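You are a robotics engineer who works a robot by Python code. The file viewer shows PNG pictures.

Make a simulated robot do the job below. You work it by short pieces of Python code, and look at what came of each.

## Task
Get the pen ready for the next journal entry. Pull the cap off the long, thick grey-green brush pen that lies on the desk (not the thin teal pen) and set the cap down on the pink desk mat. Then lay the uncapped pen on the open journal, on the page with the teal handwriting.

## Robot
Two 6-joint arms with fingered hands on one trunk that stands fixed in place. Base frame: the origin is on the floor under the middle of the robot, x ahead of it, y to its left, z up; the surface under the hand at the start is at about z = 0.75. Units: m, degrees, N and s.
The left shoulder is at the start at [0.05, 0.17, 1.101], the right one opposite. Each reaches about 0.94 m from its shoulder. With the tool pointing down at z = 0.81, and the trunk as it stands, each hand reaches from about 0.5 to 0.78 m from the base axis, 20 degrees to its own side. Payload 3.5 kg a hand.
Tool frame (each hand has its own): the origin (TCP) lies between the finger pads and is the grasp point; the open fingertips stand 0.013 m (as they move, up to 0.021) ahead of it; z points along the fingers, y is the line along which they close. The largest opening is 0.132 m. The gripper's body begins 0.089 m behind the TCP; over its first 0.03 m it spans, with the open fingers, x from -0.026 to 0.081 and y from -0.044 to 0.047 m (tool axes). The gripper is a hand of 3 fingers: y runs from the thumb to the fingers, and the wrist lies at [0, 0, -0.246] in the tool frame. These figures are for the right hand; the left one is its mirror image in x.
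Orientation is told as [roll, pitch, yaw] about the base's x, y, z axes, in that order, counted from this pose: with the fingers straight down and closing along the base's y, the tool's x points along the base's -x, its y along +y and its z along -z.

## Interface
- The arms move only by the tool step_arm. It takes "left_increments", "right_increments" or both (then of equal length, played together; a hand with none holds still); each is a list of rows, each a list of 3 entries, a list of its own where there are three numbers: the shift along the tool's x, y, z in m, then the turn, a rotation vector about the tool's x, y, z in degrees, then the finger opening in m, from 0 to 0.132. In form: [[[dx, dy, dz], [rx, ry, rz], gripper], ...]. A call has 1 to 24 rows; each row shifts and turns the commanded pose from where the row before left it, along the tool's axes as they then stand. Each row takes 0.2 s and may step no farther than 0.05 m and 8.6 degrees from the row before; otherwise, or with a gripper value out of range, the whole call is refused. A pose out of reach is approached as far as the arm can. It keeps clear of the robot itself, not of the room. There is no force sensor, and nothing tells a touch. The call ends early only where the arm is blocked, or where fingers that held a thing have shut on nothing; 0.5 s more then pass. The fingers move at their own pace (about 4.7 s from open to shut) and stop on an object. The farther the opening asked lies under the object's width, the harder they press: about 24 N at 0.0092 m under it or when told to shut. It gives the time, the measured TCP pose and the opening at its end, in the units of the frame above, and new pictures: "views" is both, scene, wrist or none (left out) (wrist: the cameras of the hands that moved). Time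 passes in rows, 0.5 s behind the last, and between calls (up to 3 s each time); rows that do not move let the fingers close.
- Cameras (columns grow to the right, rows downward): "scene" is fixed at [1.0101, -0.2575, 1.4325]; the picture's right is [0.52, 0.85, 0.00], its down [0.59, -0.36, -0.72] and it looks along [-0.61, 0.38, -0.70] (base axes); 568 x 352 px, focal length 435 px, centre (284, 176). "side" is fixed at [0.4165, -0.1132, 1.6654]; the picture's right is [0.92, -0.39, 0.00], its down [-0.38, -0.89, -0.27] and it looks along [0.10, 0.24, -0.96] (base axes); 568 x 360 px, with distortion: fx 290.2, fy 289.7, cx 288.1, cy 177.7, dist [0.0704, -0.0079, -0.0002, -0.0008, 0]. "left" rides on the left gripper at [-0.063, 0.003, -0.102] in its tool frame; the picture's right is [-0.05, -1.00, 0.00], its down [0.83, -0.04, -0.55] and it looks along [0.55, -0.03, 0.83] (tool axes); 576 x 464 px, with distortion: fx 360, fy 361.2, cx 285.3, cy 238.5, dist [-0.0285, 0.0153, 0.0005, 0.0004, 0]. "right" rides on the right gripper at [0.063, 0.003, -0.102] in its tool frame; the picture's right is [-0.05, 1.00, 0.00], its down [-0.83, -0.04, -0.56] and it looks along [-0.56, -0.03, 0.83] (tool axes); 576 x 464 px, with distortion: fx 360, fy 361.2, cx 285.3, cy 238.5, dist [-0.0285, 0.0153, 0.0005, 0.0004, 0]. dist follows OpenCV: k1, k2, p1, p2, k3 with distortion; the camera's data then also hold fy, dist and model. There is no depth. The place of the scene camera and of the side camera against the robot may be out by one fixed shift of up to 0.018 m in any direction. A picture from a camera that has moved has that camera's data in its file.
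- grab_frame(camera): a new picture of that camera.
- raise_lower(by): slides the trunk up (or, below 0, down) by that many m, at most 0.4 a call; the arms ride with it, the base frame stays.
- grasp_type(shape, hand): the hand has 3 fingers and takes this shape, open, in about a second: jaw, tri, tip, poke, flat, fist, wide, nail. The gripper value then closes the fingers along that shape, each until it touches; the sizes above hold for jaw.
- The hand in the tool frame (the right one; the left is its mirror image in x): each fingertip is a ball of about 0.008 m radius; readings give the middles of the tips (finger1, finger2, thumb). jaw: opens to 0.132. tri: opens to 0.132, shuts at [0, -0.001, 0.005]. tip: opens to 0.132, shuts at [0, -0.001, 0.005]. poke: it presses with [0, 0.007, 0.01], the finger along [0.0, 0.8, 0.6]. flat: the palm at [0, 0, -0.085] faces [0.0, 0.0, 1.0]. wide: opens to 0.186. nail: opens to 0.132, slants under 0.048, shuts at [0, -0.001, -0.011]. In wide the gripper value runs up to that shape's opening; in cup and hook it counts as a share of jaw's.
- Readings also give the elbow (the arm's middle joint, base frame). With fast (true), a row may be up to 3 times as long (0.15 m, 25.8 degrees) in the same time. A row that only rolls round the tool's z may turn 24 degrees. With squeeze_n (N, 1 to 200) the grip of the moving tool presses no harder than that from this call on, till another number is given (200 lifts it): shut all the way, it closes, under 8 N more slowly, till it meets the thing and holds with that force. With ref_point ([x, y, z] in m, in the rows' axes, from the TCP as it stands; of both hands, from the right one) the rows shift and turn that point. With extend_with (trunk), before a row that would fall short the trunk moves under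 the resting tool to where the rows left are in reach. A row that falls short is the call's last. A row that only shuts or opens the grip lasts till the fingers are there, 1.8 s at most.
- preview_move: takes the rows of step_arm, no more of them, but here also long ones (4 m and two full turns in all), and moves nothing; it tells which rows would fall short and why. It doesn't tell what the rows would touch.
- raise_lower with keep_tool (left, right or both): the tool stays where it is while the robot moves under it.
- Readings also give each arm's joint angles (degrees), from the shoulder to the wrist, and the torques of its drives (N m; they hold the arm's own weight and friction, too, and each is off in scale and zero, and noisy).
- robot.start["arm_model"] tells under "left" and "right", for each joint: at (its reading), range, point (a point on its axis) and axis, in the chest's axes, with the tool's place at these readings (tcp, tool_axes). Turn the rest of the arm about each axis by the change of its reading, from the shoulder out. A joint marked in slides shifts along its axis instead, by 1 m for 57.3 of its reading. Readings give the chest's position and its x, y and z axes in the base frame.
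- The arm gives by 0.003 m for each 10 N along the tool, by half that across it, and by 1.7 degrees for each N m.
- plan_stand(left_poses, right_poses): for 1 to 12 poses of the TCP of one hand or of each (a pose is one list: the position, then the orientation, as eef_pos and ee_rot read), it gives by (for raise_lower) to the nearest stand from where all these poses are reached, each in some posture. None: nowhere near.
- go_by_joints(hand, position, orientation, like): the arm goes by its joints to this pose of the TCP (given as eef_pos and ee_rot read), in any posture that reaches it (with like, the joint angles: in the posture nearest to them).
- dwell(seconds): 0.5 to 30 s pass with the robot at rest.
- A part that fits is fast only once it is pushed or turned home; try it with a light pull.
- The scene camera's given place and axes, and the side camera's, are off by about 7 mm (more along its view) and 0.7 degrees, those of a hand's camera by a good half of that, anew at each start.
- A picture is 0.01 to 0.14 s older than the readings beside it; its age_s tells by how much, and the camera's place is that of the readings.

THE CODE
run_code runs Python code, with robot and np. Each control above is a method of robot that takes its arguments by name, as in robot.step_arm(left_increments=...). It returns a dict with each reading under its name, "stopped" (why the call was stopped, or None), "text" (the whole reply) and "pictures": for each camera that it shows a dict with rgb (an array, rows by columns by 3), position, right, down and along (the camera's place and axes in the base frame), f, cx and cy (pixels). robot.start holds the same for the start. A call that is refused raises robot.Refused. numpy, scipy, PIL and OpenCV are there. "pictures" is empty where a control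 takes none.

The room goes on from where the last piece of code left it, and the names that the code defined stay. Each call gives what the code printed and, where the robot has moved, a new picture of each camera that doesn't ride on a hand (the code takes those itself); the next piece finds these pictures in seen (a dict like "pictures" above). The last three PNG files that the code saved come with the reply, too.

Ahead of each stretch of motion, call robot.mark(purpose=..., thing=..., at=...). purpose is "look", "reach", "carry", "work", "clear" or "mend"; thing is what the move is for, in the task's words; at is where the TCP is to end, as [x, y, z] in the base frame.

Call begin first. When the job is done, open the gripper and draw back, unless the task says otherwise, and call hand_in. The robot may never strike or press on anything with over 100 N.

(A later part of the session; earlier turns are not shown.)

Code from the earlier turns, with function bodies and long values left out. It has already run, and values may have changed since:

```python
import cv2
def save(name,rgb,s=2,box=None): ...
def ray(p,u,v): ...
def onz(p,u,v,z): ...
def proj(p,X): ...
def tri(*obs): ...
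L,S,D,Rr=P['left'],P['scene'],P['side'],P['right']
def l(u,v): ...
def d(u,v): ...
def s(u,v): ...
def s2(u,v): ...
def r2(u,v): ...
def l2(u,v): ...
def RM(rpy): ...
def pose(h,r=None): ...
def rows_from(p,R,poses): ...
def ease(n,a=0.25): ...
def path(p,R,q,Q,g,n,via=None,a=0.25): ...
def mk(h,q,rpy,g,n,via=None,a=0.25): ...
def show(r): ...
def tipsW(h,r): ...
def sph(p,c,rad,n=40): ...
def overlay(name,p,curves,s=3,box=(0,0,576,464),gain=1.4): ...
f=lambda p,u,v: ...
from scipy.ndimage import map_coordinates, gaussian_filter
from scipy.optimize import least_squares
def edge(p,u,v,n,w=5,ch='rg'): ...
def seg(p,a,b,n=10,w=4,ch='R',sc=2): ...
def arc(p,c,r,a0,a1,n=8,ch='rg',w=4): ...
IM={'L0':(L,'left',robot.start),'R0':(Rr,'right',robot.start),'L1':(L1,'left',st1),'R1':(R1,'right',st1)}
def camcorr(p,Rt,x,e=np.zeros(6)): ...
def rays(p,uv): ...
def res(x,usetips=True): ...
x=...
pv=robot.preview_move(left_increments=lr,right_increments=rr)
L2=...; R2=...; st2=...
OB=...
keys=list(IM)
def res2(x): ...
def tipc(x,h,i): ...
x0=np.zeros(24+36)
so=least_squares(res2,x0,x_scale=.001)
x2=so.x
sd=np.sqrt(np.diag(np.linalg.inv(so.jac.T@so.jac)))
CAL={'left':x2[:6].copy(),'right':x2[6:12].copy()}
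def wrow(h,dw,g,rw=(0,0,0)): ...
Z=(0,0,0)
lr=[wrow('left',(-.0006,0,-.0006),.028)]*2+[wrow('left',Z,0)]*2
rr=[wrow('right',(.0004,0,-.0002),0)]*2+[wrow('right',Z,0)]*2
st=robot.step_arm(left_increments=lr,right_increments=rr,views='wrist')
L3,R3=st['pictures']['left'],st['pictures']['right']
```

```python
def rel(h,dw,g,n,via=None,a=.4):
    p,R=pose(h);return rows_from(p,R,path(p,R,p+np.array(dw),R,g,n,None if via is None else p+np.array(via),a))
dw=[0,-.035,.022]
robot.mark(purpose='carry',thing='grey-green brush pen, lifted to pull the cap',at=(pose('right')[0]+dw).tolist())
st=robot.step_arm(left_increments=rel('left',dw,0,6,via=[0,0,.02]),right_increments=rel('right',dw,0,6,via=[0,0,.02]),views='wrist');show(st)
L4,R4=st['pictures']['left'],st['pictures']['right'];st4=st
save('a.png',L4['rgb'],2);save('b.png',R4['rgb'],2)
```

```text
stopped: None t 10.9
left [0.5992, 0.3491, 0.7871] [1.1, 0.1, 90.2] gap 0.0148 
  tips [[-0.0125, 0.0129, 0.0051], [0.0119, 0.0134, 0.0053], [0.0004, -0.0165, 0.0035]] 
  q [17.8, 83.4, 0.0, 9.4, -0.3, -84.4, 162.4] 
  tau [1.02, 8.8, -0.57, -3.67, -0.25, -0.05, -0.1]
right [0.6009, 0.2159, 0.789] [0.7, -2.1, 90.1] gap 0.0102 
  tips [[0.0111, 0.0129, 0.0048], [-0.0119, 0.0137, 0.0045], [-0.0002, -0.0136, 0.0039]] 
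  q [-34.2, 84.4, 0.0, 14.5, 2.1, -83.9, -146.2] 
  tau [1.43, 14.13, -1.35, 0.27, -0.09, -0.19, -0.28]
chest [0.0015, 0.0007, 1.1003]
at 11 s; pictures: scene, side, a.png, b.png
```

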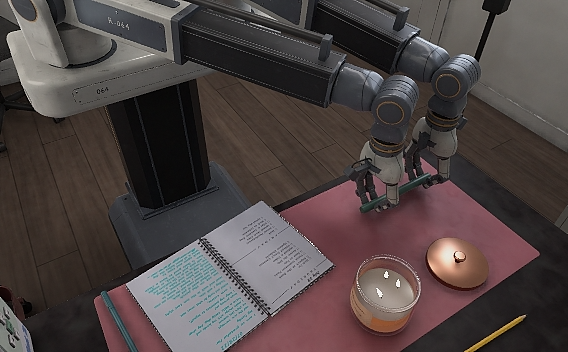

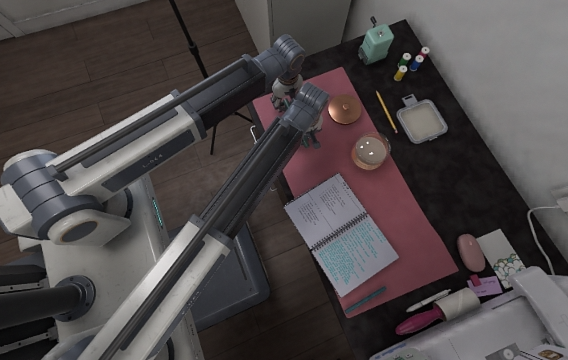

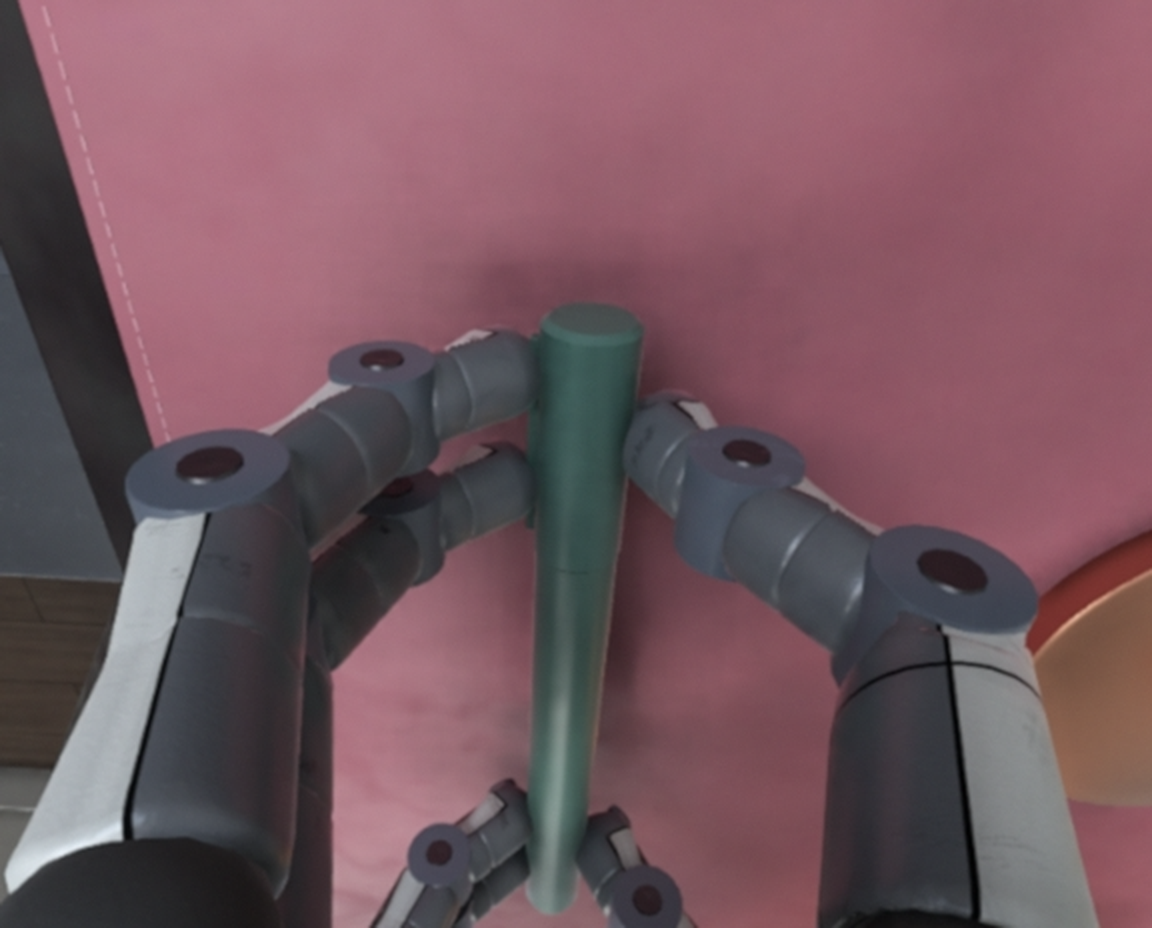

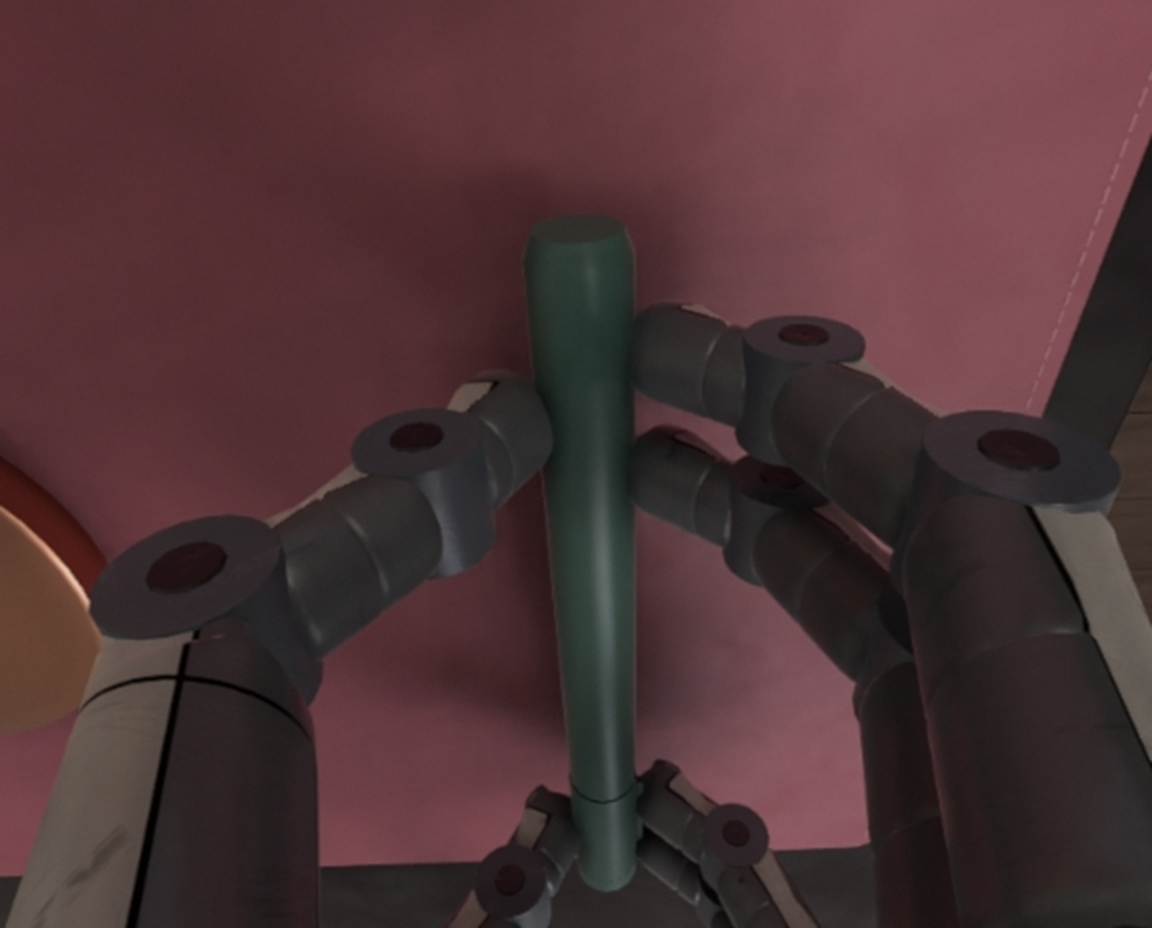

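```python
steps=np.array([1,2,2.5,3,3,3.5,4,5,7,9,9,7,4])/1000
print(steps.sum())
lr=[wrow('left',(0,s_*.4,0),0) for s_ in steps];rr=[wrow('right',(0,-s_*.6,0),0) for s_ in steps]
robot.mark(purpose='work',thing='cap of the brush pen: pull it off',at=(pose('left')[0]+[0,.024,0]).tolist())
st=robot.step_arm(left_increments=lr,right_increments=rr,views='wrist');show(st)
L5,R5=st['pictures']['left'],st['pictures']['right'];st5=st
save('a.png',L5['rgb'],2);save('b.png',R5['rgb'],2)
```

```text
0.06
stopped: None t 13.9
left [0.5992, 0.3733, 0.7855] [1.1, 0.2, 90.2] gap 0.0148 
  tips [[-0.0125, 0.0129, 0.0051], [0.0119, 0.0134, 0.0053], [0.0004, -0.0165, 0.0035]] 
  q [20.1, 83.5, 0.0, 9.9, -0.3, -84.5, 160.1] 
  tau [0.41, 9.74, 0.02, -3.56, -0.05, 0.2, 0.06]
right [0.6005, 0.1805, 0.7875] [0.8, -2.0, 90.1] gap 0.0102 
  tips [[0.0111, 0.0129, 0.0048], [-0.0119, 0.0137, 0.0045], [-0.0002, -0.0136, 0.0039]] 
  q [-31.7, 84.1, 0.0, 13.4, 2.1, -83.7, -148.7] 
  tau [0.61, 13.53, -1.3, -0.25, 0.18, -0.29, -0.2]
chest [0.0015, 0.0007, 1.1003]
at 14 s; pictures: scene, side, a.png, b.png
```

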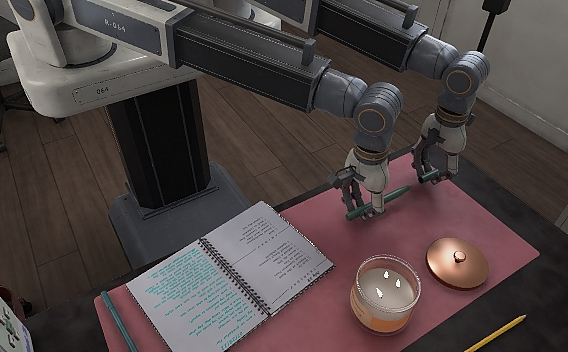

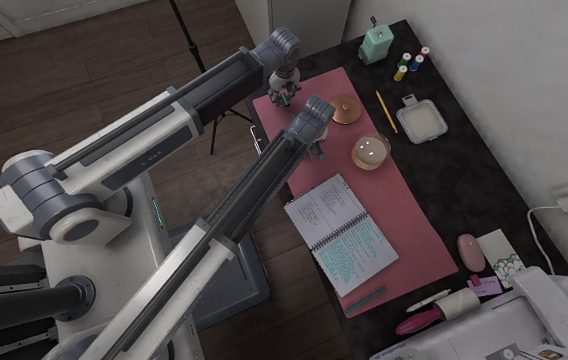

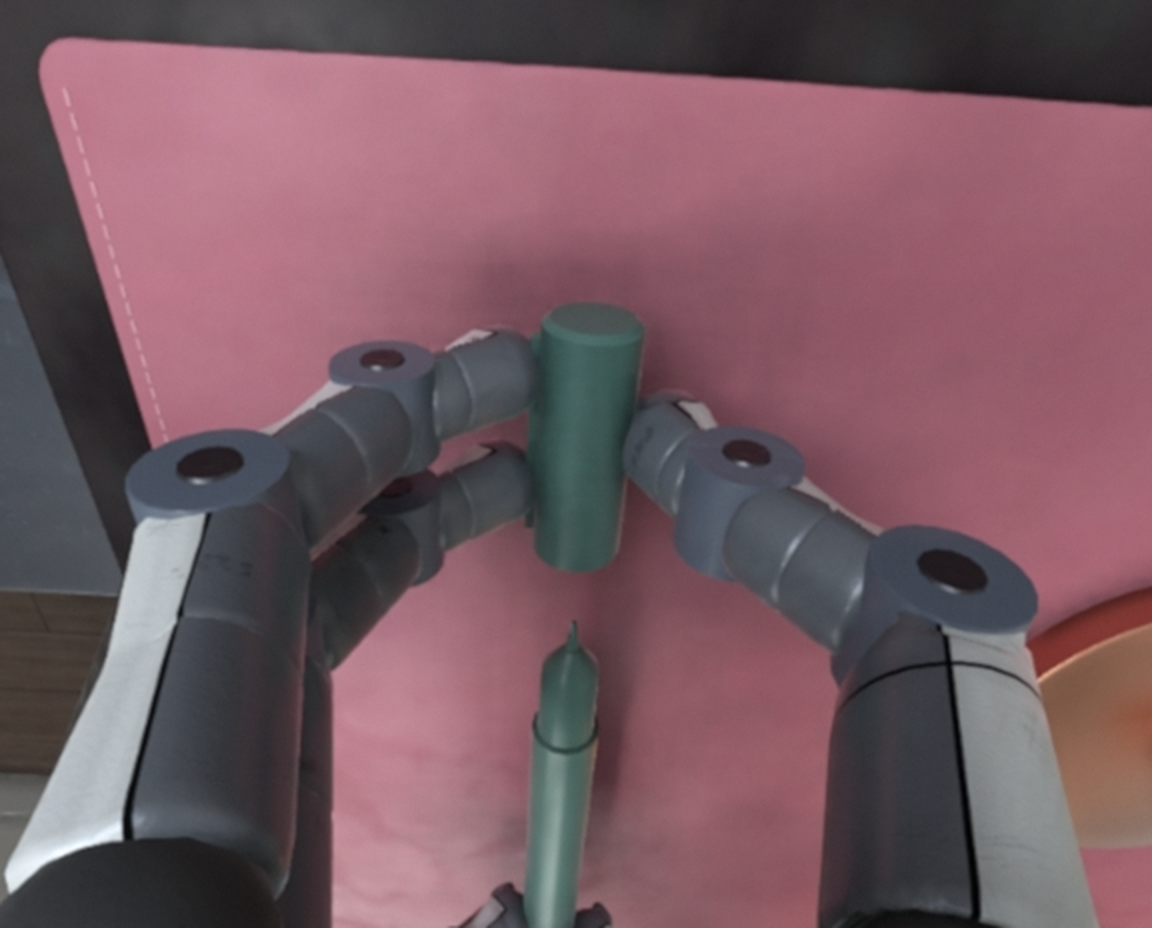

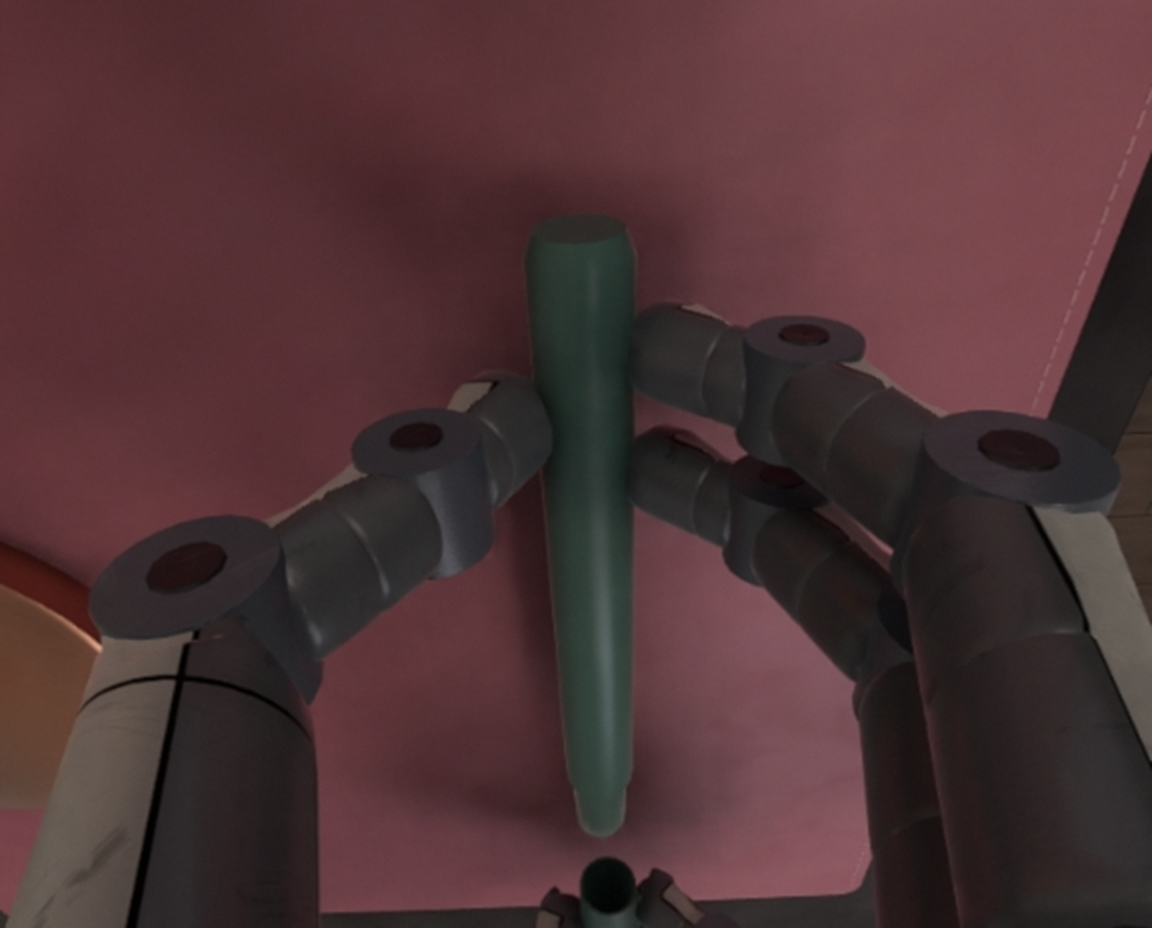

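```python
def avg(c,n=4):
    ps=[robot.grab_frame(camera=c)['pictures'][c] for _ in range(n)];p=dict(ps[0]);p['rgb']=np.mean([q['rgb'] for q in ps],0);return p
S5,D5=avg('scene'),avg('side')
overlay('a.png',S5,[],5,(80,190,350,352));overlay('b.png',D5,[],7,(275,165,415,325));overlay('c.png',Rr,[],3,(0,0,480,240))
```

```text
at 14 s; pictures: a.png, b.png, c.png
```

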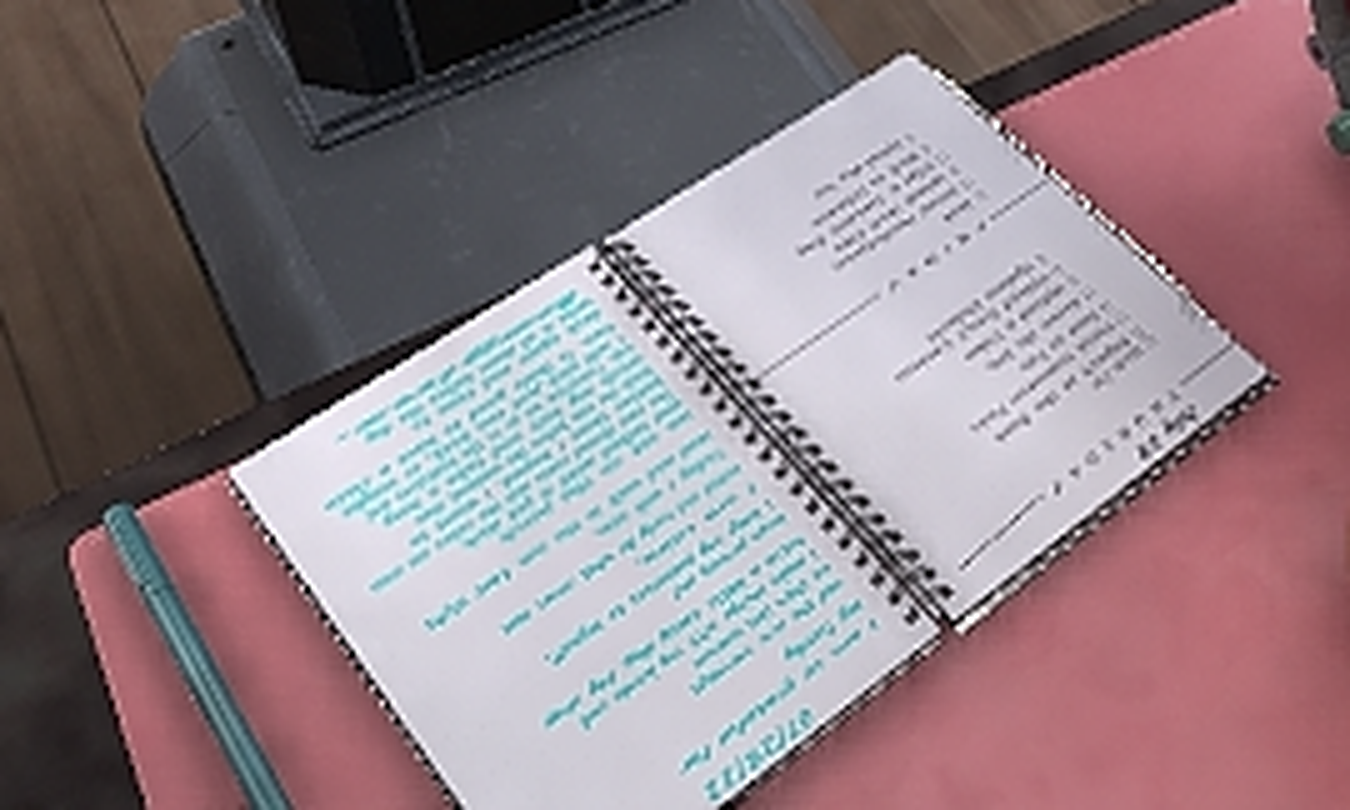

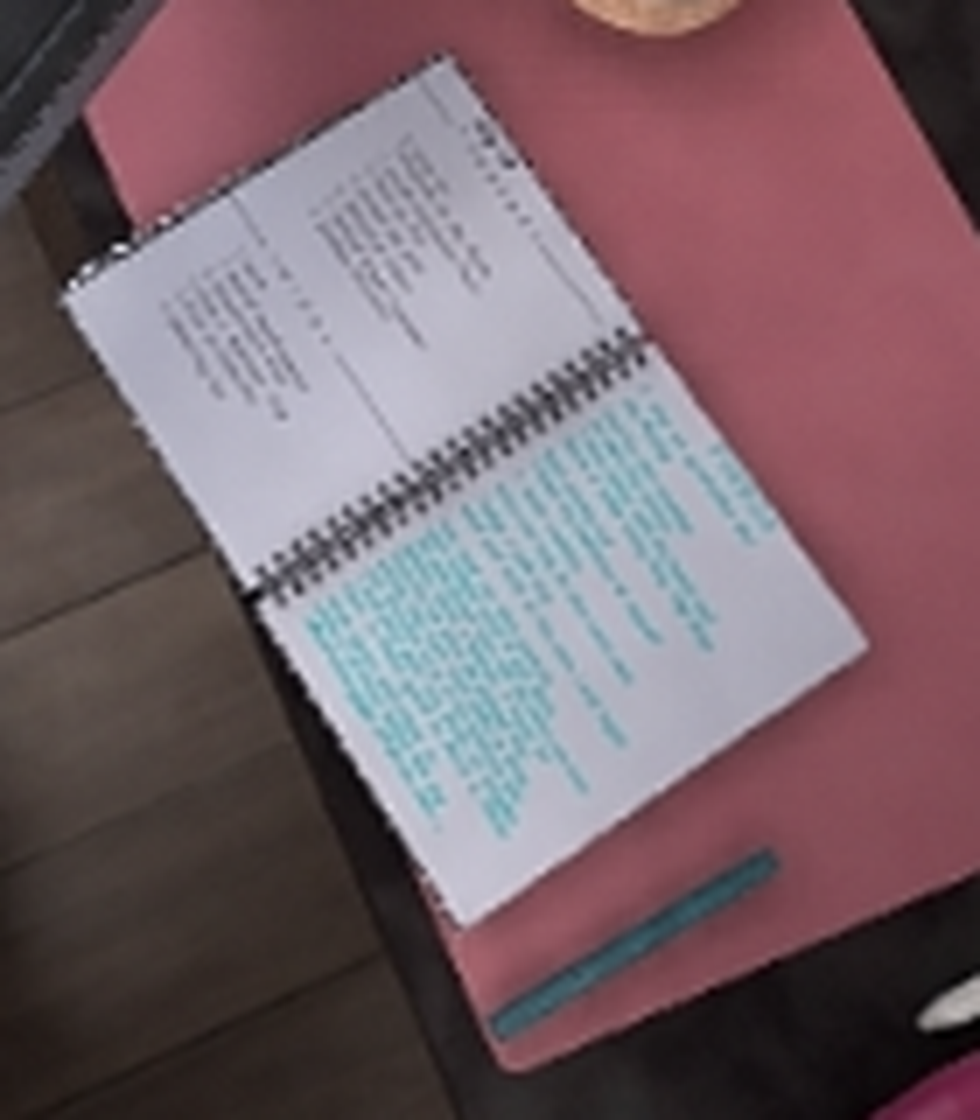

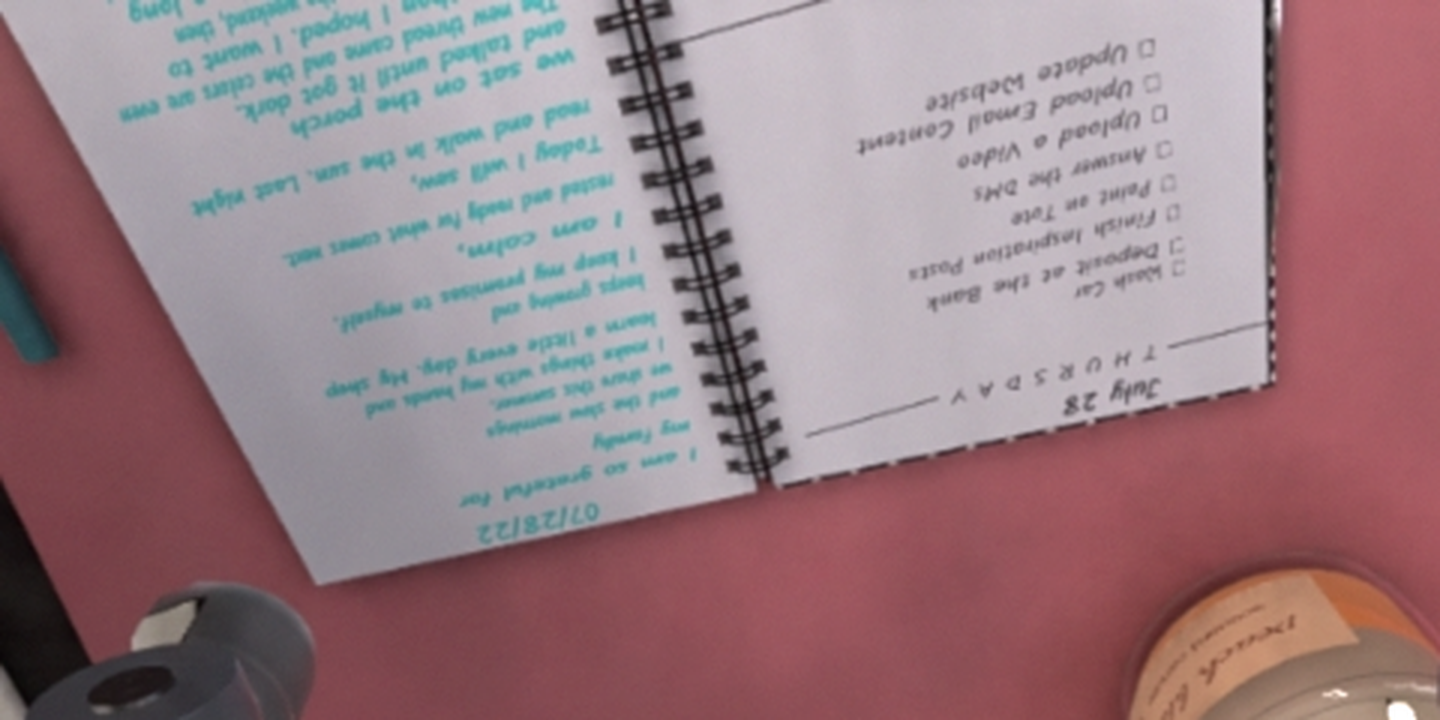

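```python
dw=[0,0,-.0202]
robot.mark(purpose='carry',thing='cap: set it down on the pink desk mat',at=(pose('left')[0]+dw).tolist())
st=robot.step_arm(left_increments=[wrow('left',(0,0,-s_),0) for s_ in(.004,.007,.005,.003,.0012)],views='wrist');show(st)
L6=st['pictures']['left'];R6=robot.grab_frame(camera='right')['pictures']['right']
save('a.png',L6['rgb'],2);overlay('b.png',R6,[],6,(220,360,390,464))
```

```text
stopped: None t 15.3
left [0.6008, 0.3737, 0.765] [1.1, 0.0, 90.1] gap 0.0147 
  tips [[-0.0125, 0.0129, 0.0051], [0.0119, 0.0134, 0.0053], [0.0004, -0.0165, 0.0035]] 
  q [20.1, 81.6, 0.0, 10.1, -0.3, -82.5, 160.1] 
  tau [1.91, 8.32, -0.09, -4.92, -0.16, 0.08, 0.01]
right [0.6005, 0.1805, 0.7876] [0.8, -2.0, 90.1] gap 0.0103 
  tips [[0.0111, 0.0129, 0.0048], [-0.0119, 0.0137, 0.0045], [-0.0002, -0.0136, 0.0039]] 
  q [-31.7, 84.1, 0.0, 13.4, 2.1, -83.7, -148.7] 
  tau [0.78, 14.17, -0.96, -0.72, 0.23, -0.25, -0.17]
chest [0.0014, 0.0006, 1.1004]
at 15 s; pictures: scene, side, a.png, b.png
```

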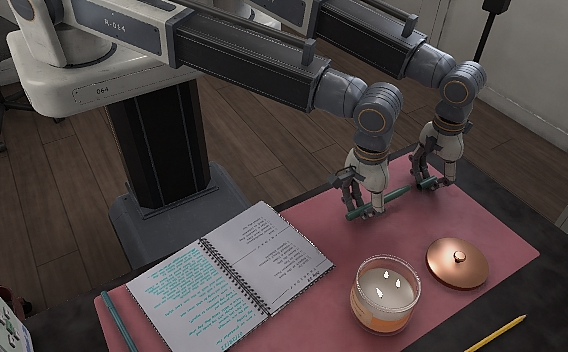

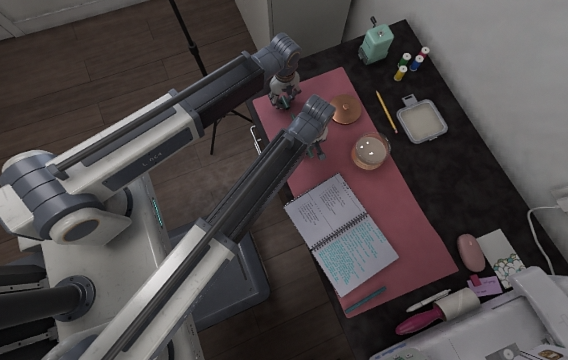

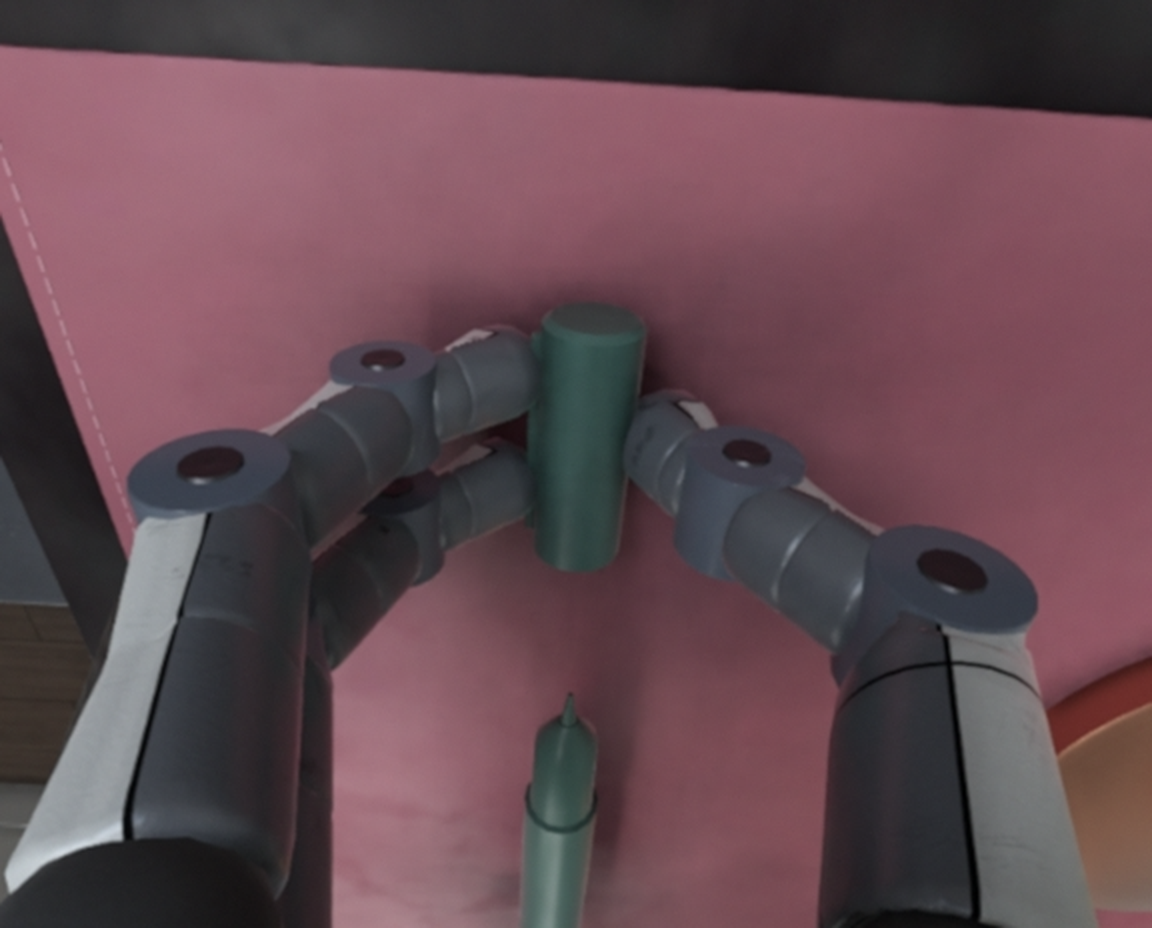

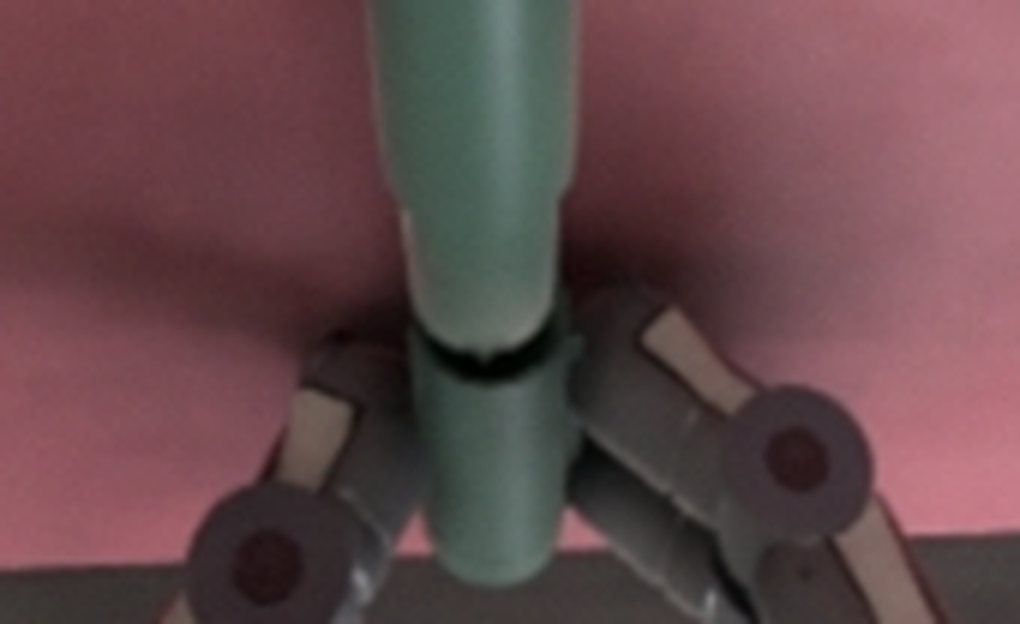

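```python
dw=[-.02,.02,.13]
robot.mark(purpose='clear',thing='cap on the pink desk mat',at=(pose('left')[0]+dw).tolist())
lr=[wrow('left',Z,.04)]+rel('left',dw,.06,7,via=[0,0,.08])
st=robot.step_arm(left_increments=lr,views='wrist');show(st)
L7=st['pictures']['left'];st7=st
save('a.png',L7['rgb'],2)
```

```text
stopped: None t 18.0
left [0.5807, 0.3931, 0.8958] [1.0, 0.1, 90.2] gap 0.0602 
  tips [[-0.0123, 0.0371, 0.0052], [0.0119, 0.0376, 0.0058], [-0.0004, -0.0395, 0.0043]] 
  q [22.6, 94.2, 0.0, 9.1, -0.4, -95.2, 157.5] 
  tau [0.51, 8.6, 0.07, 3.39, -0.15, 0.03, 0.05]
right [0.6005, 0.1806, 0.7875] [0.7, -1.9, 90.1] gap 0.0103 
  tips [[0.0111, 0.0129, 0.0048], [-0.0119, 0.0137, 0.0045], [-0.0002, -0.0136, 0.0039]] 
  q [-31.7, 84.1, 0.0, 13.4, 2.1, -83.7, -148.7] 
  tau [0.75, 14.22, -1.06, 0.11, 0.16, -0.23, -0.18]
chest [0.0014, 0.0007, 1.1003]
at 18 s; pictures: scene, side, a.png
```

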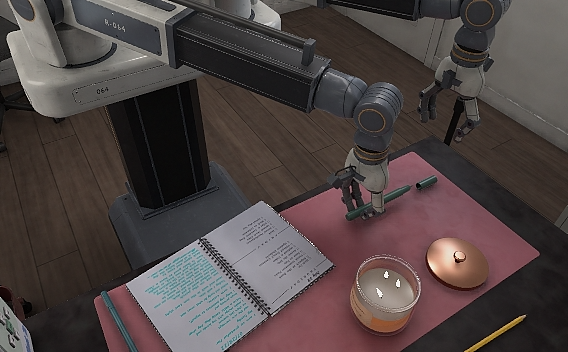

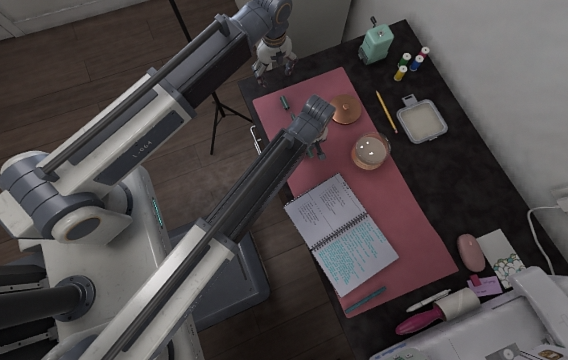

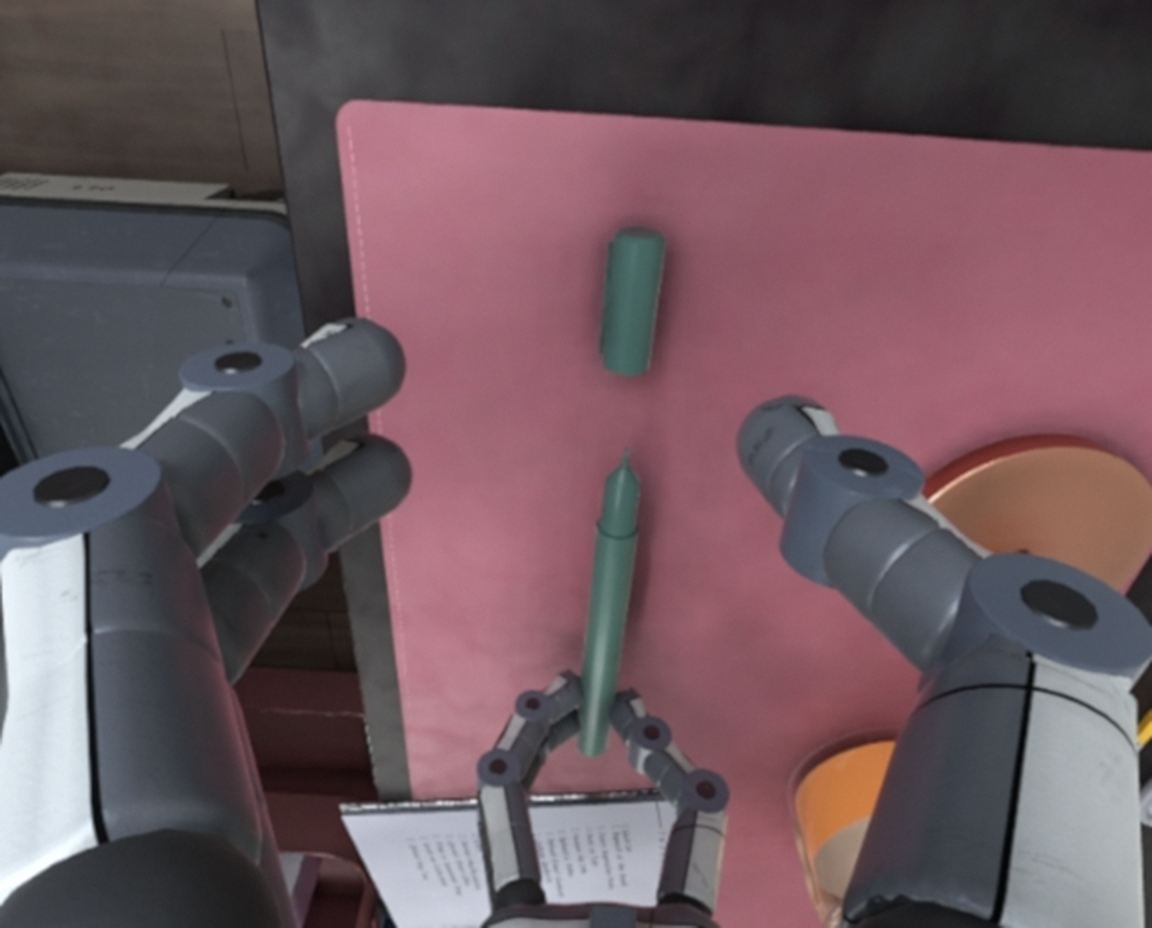

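```python
R0c=camcorr(Rr,pose('right',robot.start)[1],CAL['right'])
for z in(.756,.762): print([onz(R0c,u/3-.5,v/3-.5,z) for u,v in((316,585),(756,490),(10,25),(1268,383))])
L7c=camcorr(L7,pose('left',st7)[1],CAL['left']);print('tip',onz(L7c,626/2-.5,447/2-.5,.782))
tgt=[0.539,-0.190,0.795]
rr=mk('right',tgt,[0.7,-2,12],0,16,via=[0.54,-0.03,0.88],a=.3)
pv=robot.preview_move(right_increments=rr);print(pv['text'])
if pv['text'].startswith('every'):
    robot.mark(purpose='carry',thing='uncapped pen to the journal page with the teal handwriting',at=tgt)
    st=robot.step_arm(right_increments=rr,views='wrist');show(st)
    R8=st['pictures']['right'];st8=st
    save('a.png',R8['rgb'],2)
```

```text
[array([ 0.7172, -0.2365,  0.756 ]), array([ 0.6916, -0.0853,  0.756 ]), array([ 0.5569, -0.2622,  0.756 ]), array([0.6654, 0.071 , 0.756 ])]
[array([ 0.7143, -0.233 ,  0.762 ]), array([ 0.6892, -0.0846,  0.762 ]), array([ 0.557 , -0.2581,  0.762 ]), array([0.6635, 0.0688, 0.762 ])]
tip [0.602  0.3268 0.782 ]
every row is in reach
right fingertips at the last pose, as now bent (base frame): [[0.527, -0.18, 0.789], [0.55, -0.175, 0.79], [0.544, -0.204, 0.79]]
stopped: None t 22.3
left [0.5803, 0.3931, 0.8963] [1.0, -0.1, 90.3] gap 0.0602 
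  tips [[-0.0123, 0.0371, 0.0052], [0.0119, 0.0376, 0.0058], [-0.0004, -0.0395, 0.0043]] 
  q [22.7, 94.3, 0.0, 9.1, -0.4, -95.2, 157.5] 
  tau [0.36, 9.11, -0.45, 2.41, -0.01, 0.2, -0.05]
right [0.5398, -0.1905, 0.792] [1.0, -2.2, 12.3] gap 0.0103 
  tips [[0.0111, 0.0129, 0.0048], [-0.0119, 0.0137, 0.0045], [-0.0002, -0.0136, 0.0039]] 
  q [3.1, 82.7, 0.0, 3.8, 1.6, -80.8, -105.6] 
  tau [0.11, 9.52, -0.73, -0.98, 0.21, -0.17, -0.12]
chest [0.0013, 0.0002, 1.1003]
at 22 s; pictures: scene, side, a.png
```

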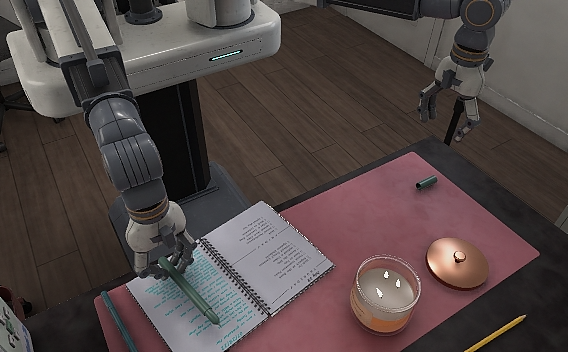

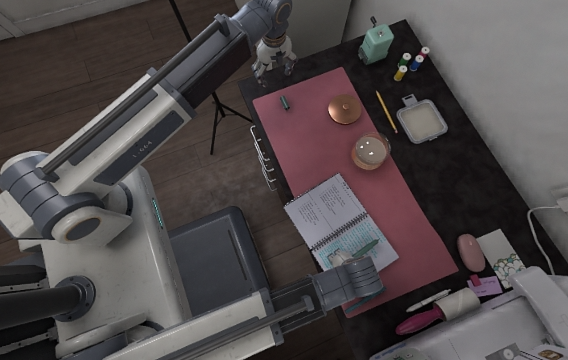

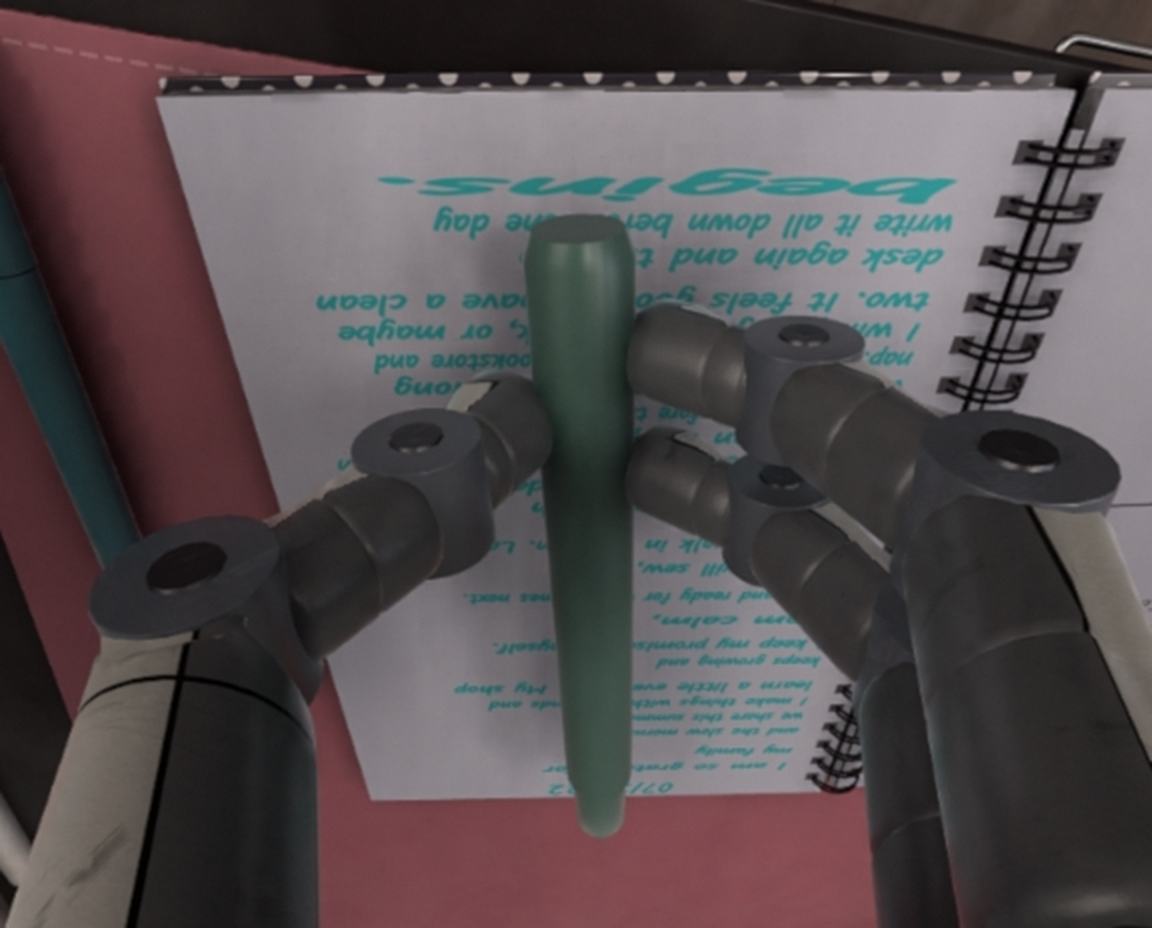

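```python
R8=avg('right',3)
R8c=camcorr(R8,pose('right',st8)[1],CAL['right'])
print('corner',tri((R8c,370/2-.5,800/2-.5),(R0c,316/3-.5,585/3-.5)))
def ortho(p,z,xs,ys):
    X,Y=np.meshgrid(xs,ys,indexing='ij');uv=proj(p,np.c_[X.ravel(),Y.ravel(),np.full(X.size,z)]).reshape(*X.shape,2).astype(np.float32)
    return cv2.remap(p['rgb'].astype(np.float32),uv[...,0],uv[...,1],cv2.INTER_CUBIC)
xs=np.arange(.47,.73,.0004);ys=np.arange(-.29,-.07,.0004)
def teal(a): return gaussian_filter((a[...,1]-a[...,0])/(a[...,1]+a[...,0]+10),1.5).astype(np.float32)
for z in(.754,.758,.762,.766):
    A,B=ortho(R0c,z,xs,ys),ortho(R8c,z,xs,ys);a,b=teal(A),teal(B);o=[]
    for u,v in((710,595),(730,650),(720,700),(720,750),(510,695),(505,600)):
        X=onz(R8c,u/2,v/2,z);i,j=int((X[0]-xs[0])/.0004),int((X[1]-ys[0])/.0004);h=22;m=25
        c=cv2.matchTemplate(a[i-h-m:i+h+m,j-h-m:j+h+m],b[i-h:i+h,j-h:j+h],cv2.TM_CCOEFF_NORMED);k=np.unravel_index(c.argmax(),c.shape)
        o.append((round((k[0]-m)*.4,1),round((k[1]-m)*.4,1),round(float(c.max()),2)))
    print(z,np.array(o).tolist())
    if z==.762: save('a.png',np.clip(np.hstack([A,B])*1.4,0,255),1.3)
for z in(.758,.762): print([onz(R8c,u/2-.5,v/2-.5,z) for u,v in((157,97),(1076,88),(370,800),(828,792))])
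print('mat near edge',[onz(R8c,u/2-.5,v/2-.5,.752) for u,v in((10,10),(300,60))])
```

```text
corner (array([ 0.7143, -0.233 ,  0.7618]), [0.0001, 0.0001])
0.754 [[-4.8, -6.8, 0.98], [-5.6, -7.2, 0.97], [-6.8, -7.6, 0.96], [-8.0, -7.6, 0.97], [-7.2, -4.8, 0.97], [-5.2, -4.4, 0.99]]
0.758 [[-1.6, -3.6, 0.98], [-2.0, -4.0, 0.99], [-2.8, -4.4, 0.97], [-3.2, -4.4, 0.97], [-2.8, -2.8, 0.98], [-1.6, -2.4, 0.99]]
0.762 [[2.0, -0.8, 0.98], [1.6, -0.8, 0.99], [1.6, -0.8, 0.97], [1.2, -0.8, 0.98], [1.2, -0.4, 0.98], [1.6, 0.0, 0.99]]
0.766 [[5.2, 2.4, 0.98], [5.2, 2.8, 0.98], [5.6, 2.4, 0.97], [5.6, 2.8, 0.98], [5.6, 2.0, 0.98], [5.2, 2.0, 0.99]]
[array([ 0.507 , -0.2685,  0.758 ]), array([ 0.4809, -0.1157,  0.758 ]), array([ 0.721 , -0.2337,  0.758 ]), array([ 0.6949, -0.0766,  0.758 ])]
[array([ 0.5061, -0.2666,  0.762 ]), array([ 0.4808, -0.1184,  0.762 ]), array([ 0.7138, -0.2328,  0.762 ]), array([ 0.6885, -0.0804,  0.762 ])]
mat near edge [array([ 0.4989, -0.2927,  0.752 ]), array([ 0.4987, -0.2463,  0.752 ])]
at 22 s; pictures: a.png
```

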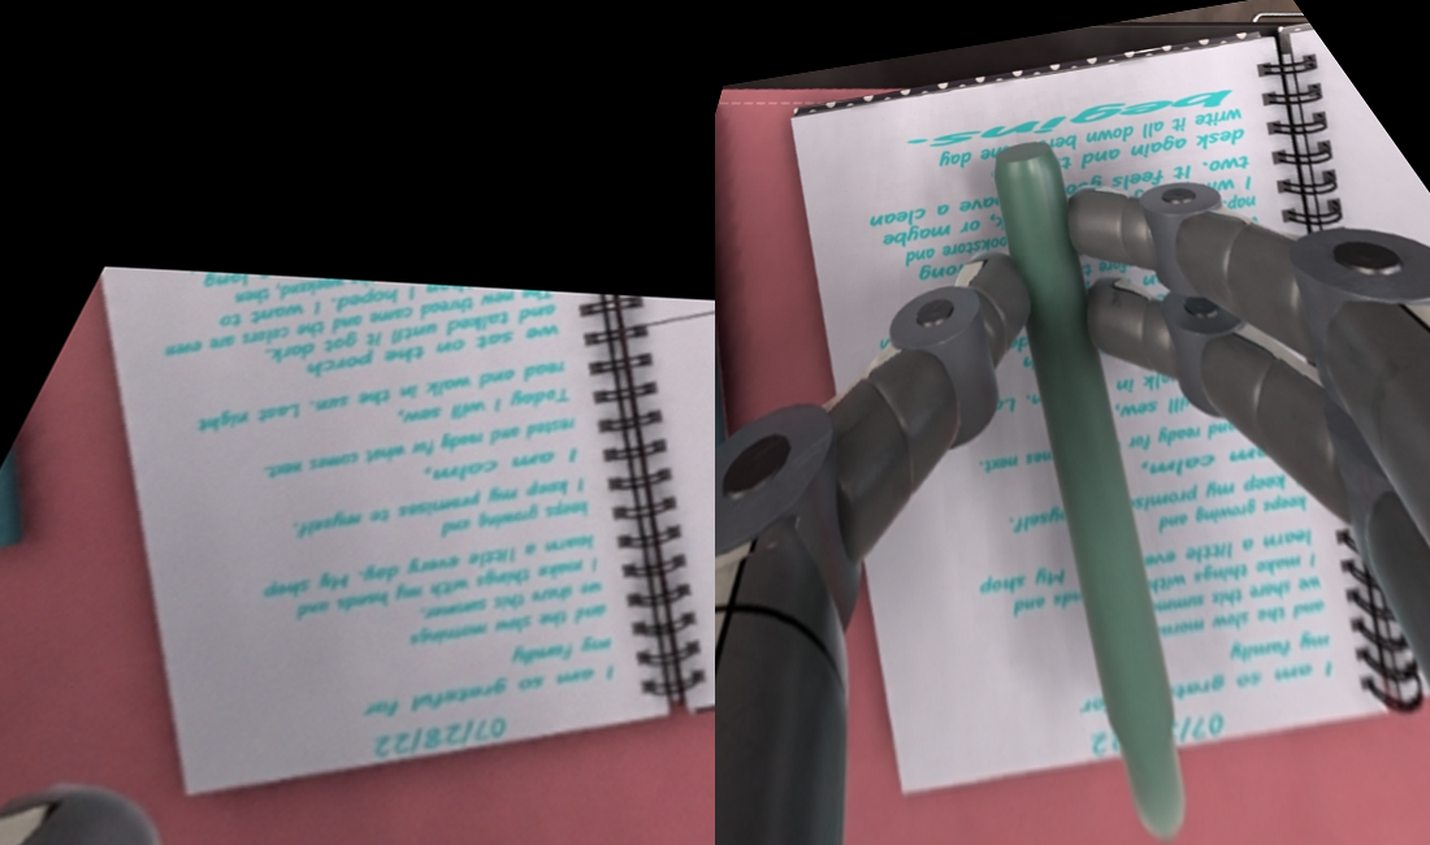

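```python
robot.mark(purpose='carry',thing='uncapped pen: lay it on the page with the teal handwriting',at=[0.540,-0.1905,0.776])
st=robot.step_arm(right_increments=[wrow('right',(0,0,-s_),0,(-.01,.04,0)) for s_ in(.003,.0055,.004,.0025,.001)],views='wrist');show(st)
R9=avg('right',3);st9=st
save('a.png',R9['rgb'],2)
R9c=camcorr(R9,pose('right',st9)[1],CAL['right'])
for z in(.758,.760,.762,.764):
    a,b=teal(ortho(R8c,z,xs,ys)),teal(ortho(R9c,z,xs,ys));o=[]
    for u,v in((440,205),(900,220),(370,320),(720,700),(510,695)):
        X=onz(R8c,u/2,v/2,z);i,j=int((X[0]-xs[0])/.0004),int((X[1]-ys[0])/.0004);h=18;m=15
        c=cv2.matchTemplate(a[i-h-m:i+h+m,j-h-m:j+h+m],b[i-h:i+h,j-h:j+h],cv2.TM_CCOEFF_NORMED);c=cv2.resize(c,None,fx=5,fy=5,interpolation=cv2.INTER_CUBIC);k=np.unravel_index(c.argmax(),c.shape)
        o.append((round(((k[0]-2)/5-m)*.4,2),round(((k[1]-2)/5-m)*.4,2),round(float(c.max()),2)))
    print(z,np.array(o).tolist())
```

```text
stopped: None t 23.6
left [0.5803, 0.3931, 0.8963] [1.0, -0.1, 90.3] gap 0.0602 
  tips [[-0.0123, 0.0371, 0.0052], [0.0119, 0.0376, 0.0058], [-0.0004, -0.0395, 0.0043]] 
  q [22.7, 94.3, 0.0, 9.1, -0.4, -95.2, 157.5] 
  tau [0.29, 8.81, -0.11, 2.55, -0.05, 0.12, -0.03]
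right [0.5409, -0.1897, 0.7776] [1.0, -2.2, 12.3] gap 0.0103 
  tips [[0.0111, 0.0129, 0.0048], [-0.0119, 0.0137, 0.0045], [-0.0002, -0.0136, 0.0039]] 
  q [3.2, 81.0, 0.0, 3.9, 1.6, -79.1, -105.6] 
  tau [1.24, 9.58, -0.84, -1.12, 0.25, -0.21, -0.27]
chest [0.0013, 0.0002, 1.1003]
0.758 [[-1.76, -0.72, 1.0], [-1.76, -0.16, 1.01], [-1.52, -0.96, 1.0], [-0.56, -0.16, 1.0], [-0.64, -0.64, 1.0]]
0.76 [[-1.76, -0.72, 1.0], [-1.76, 0.08, 1.0], [-1.44, -0.96, 1.01], [-0.24, 0.08, 1.0], [-0.24, -0.56, 1.0]]
0.762 [[-1.6, -0.88, 1.0], [-1.76, 0.24, 1.0], [-1.36, -1.04, 1.0], [0.16, 0.24, 1.0], [0.08, -0.56, 1.0]]
0.764 [[-1.52, -0.96, 1.0], [-1.68, 0.24, 1.0], [-1.28, -1.04, 1.0], [0.48, 0.32, 1.0], [0.32, -0.56, 1.0]]
at 24 s; pictures: scene, side, a.png
```

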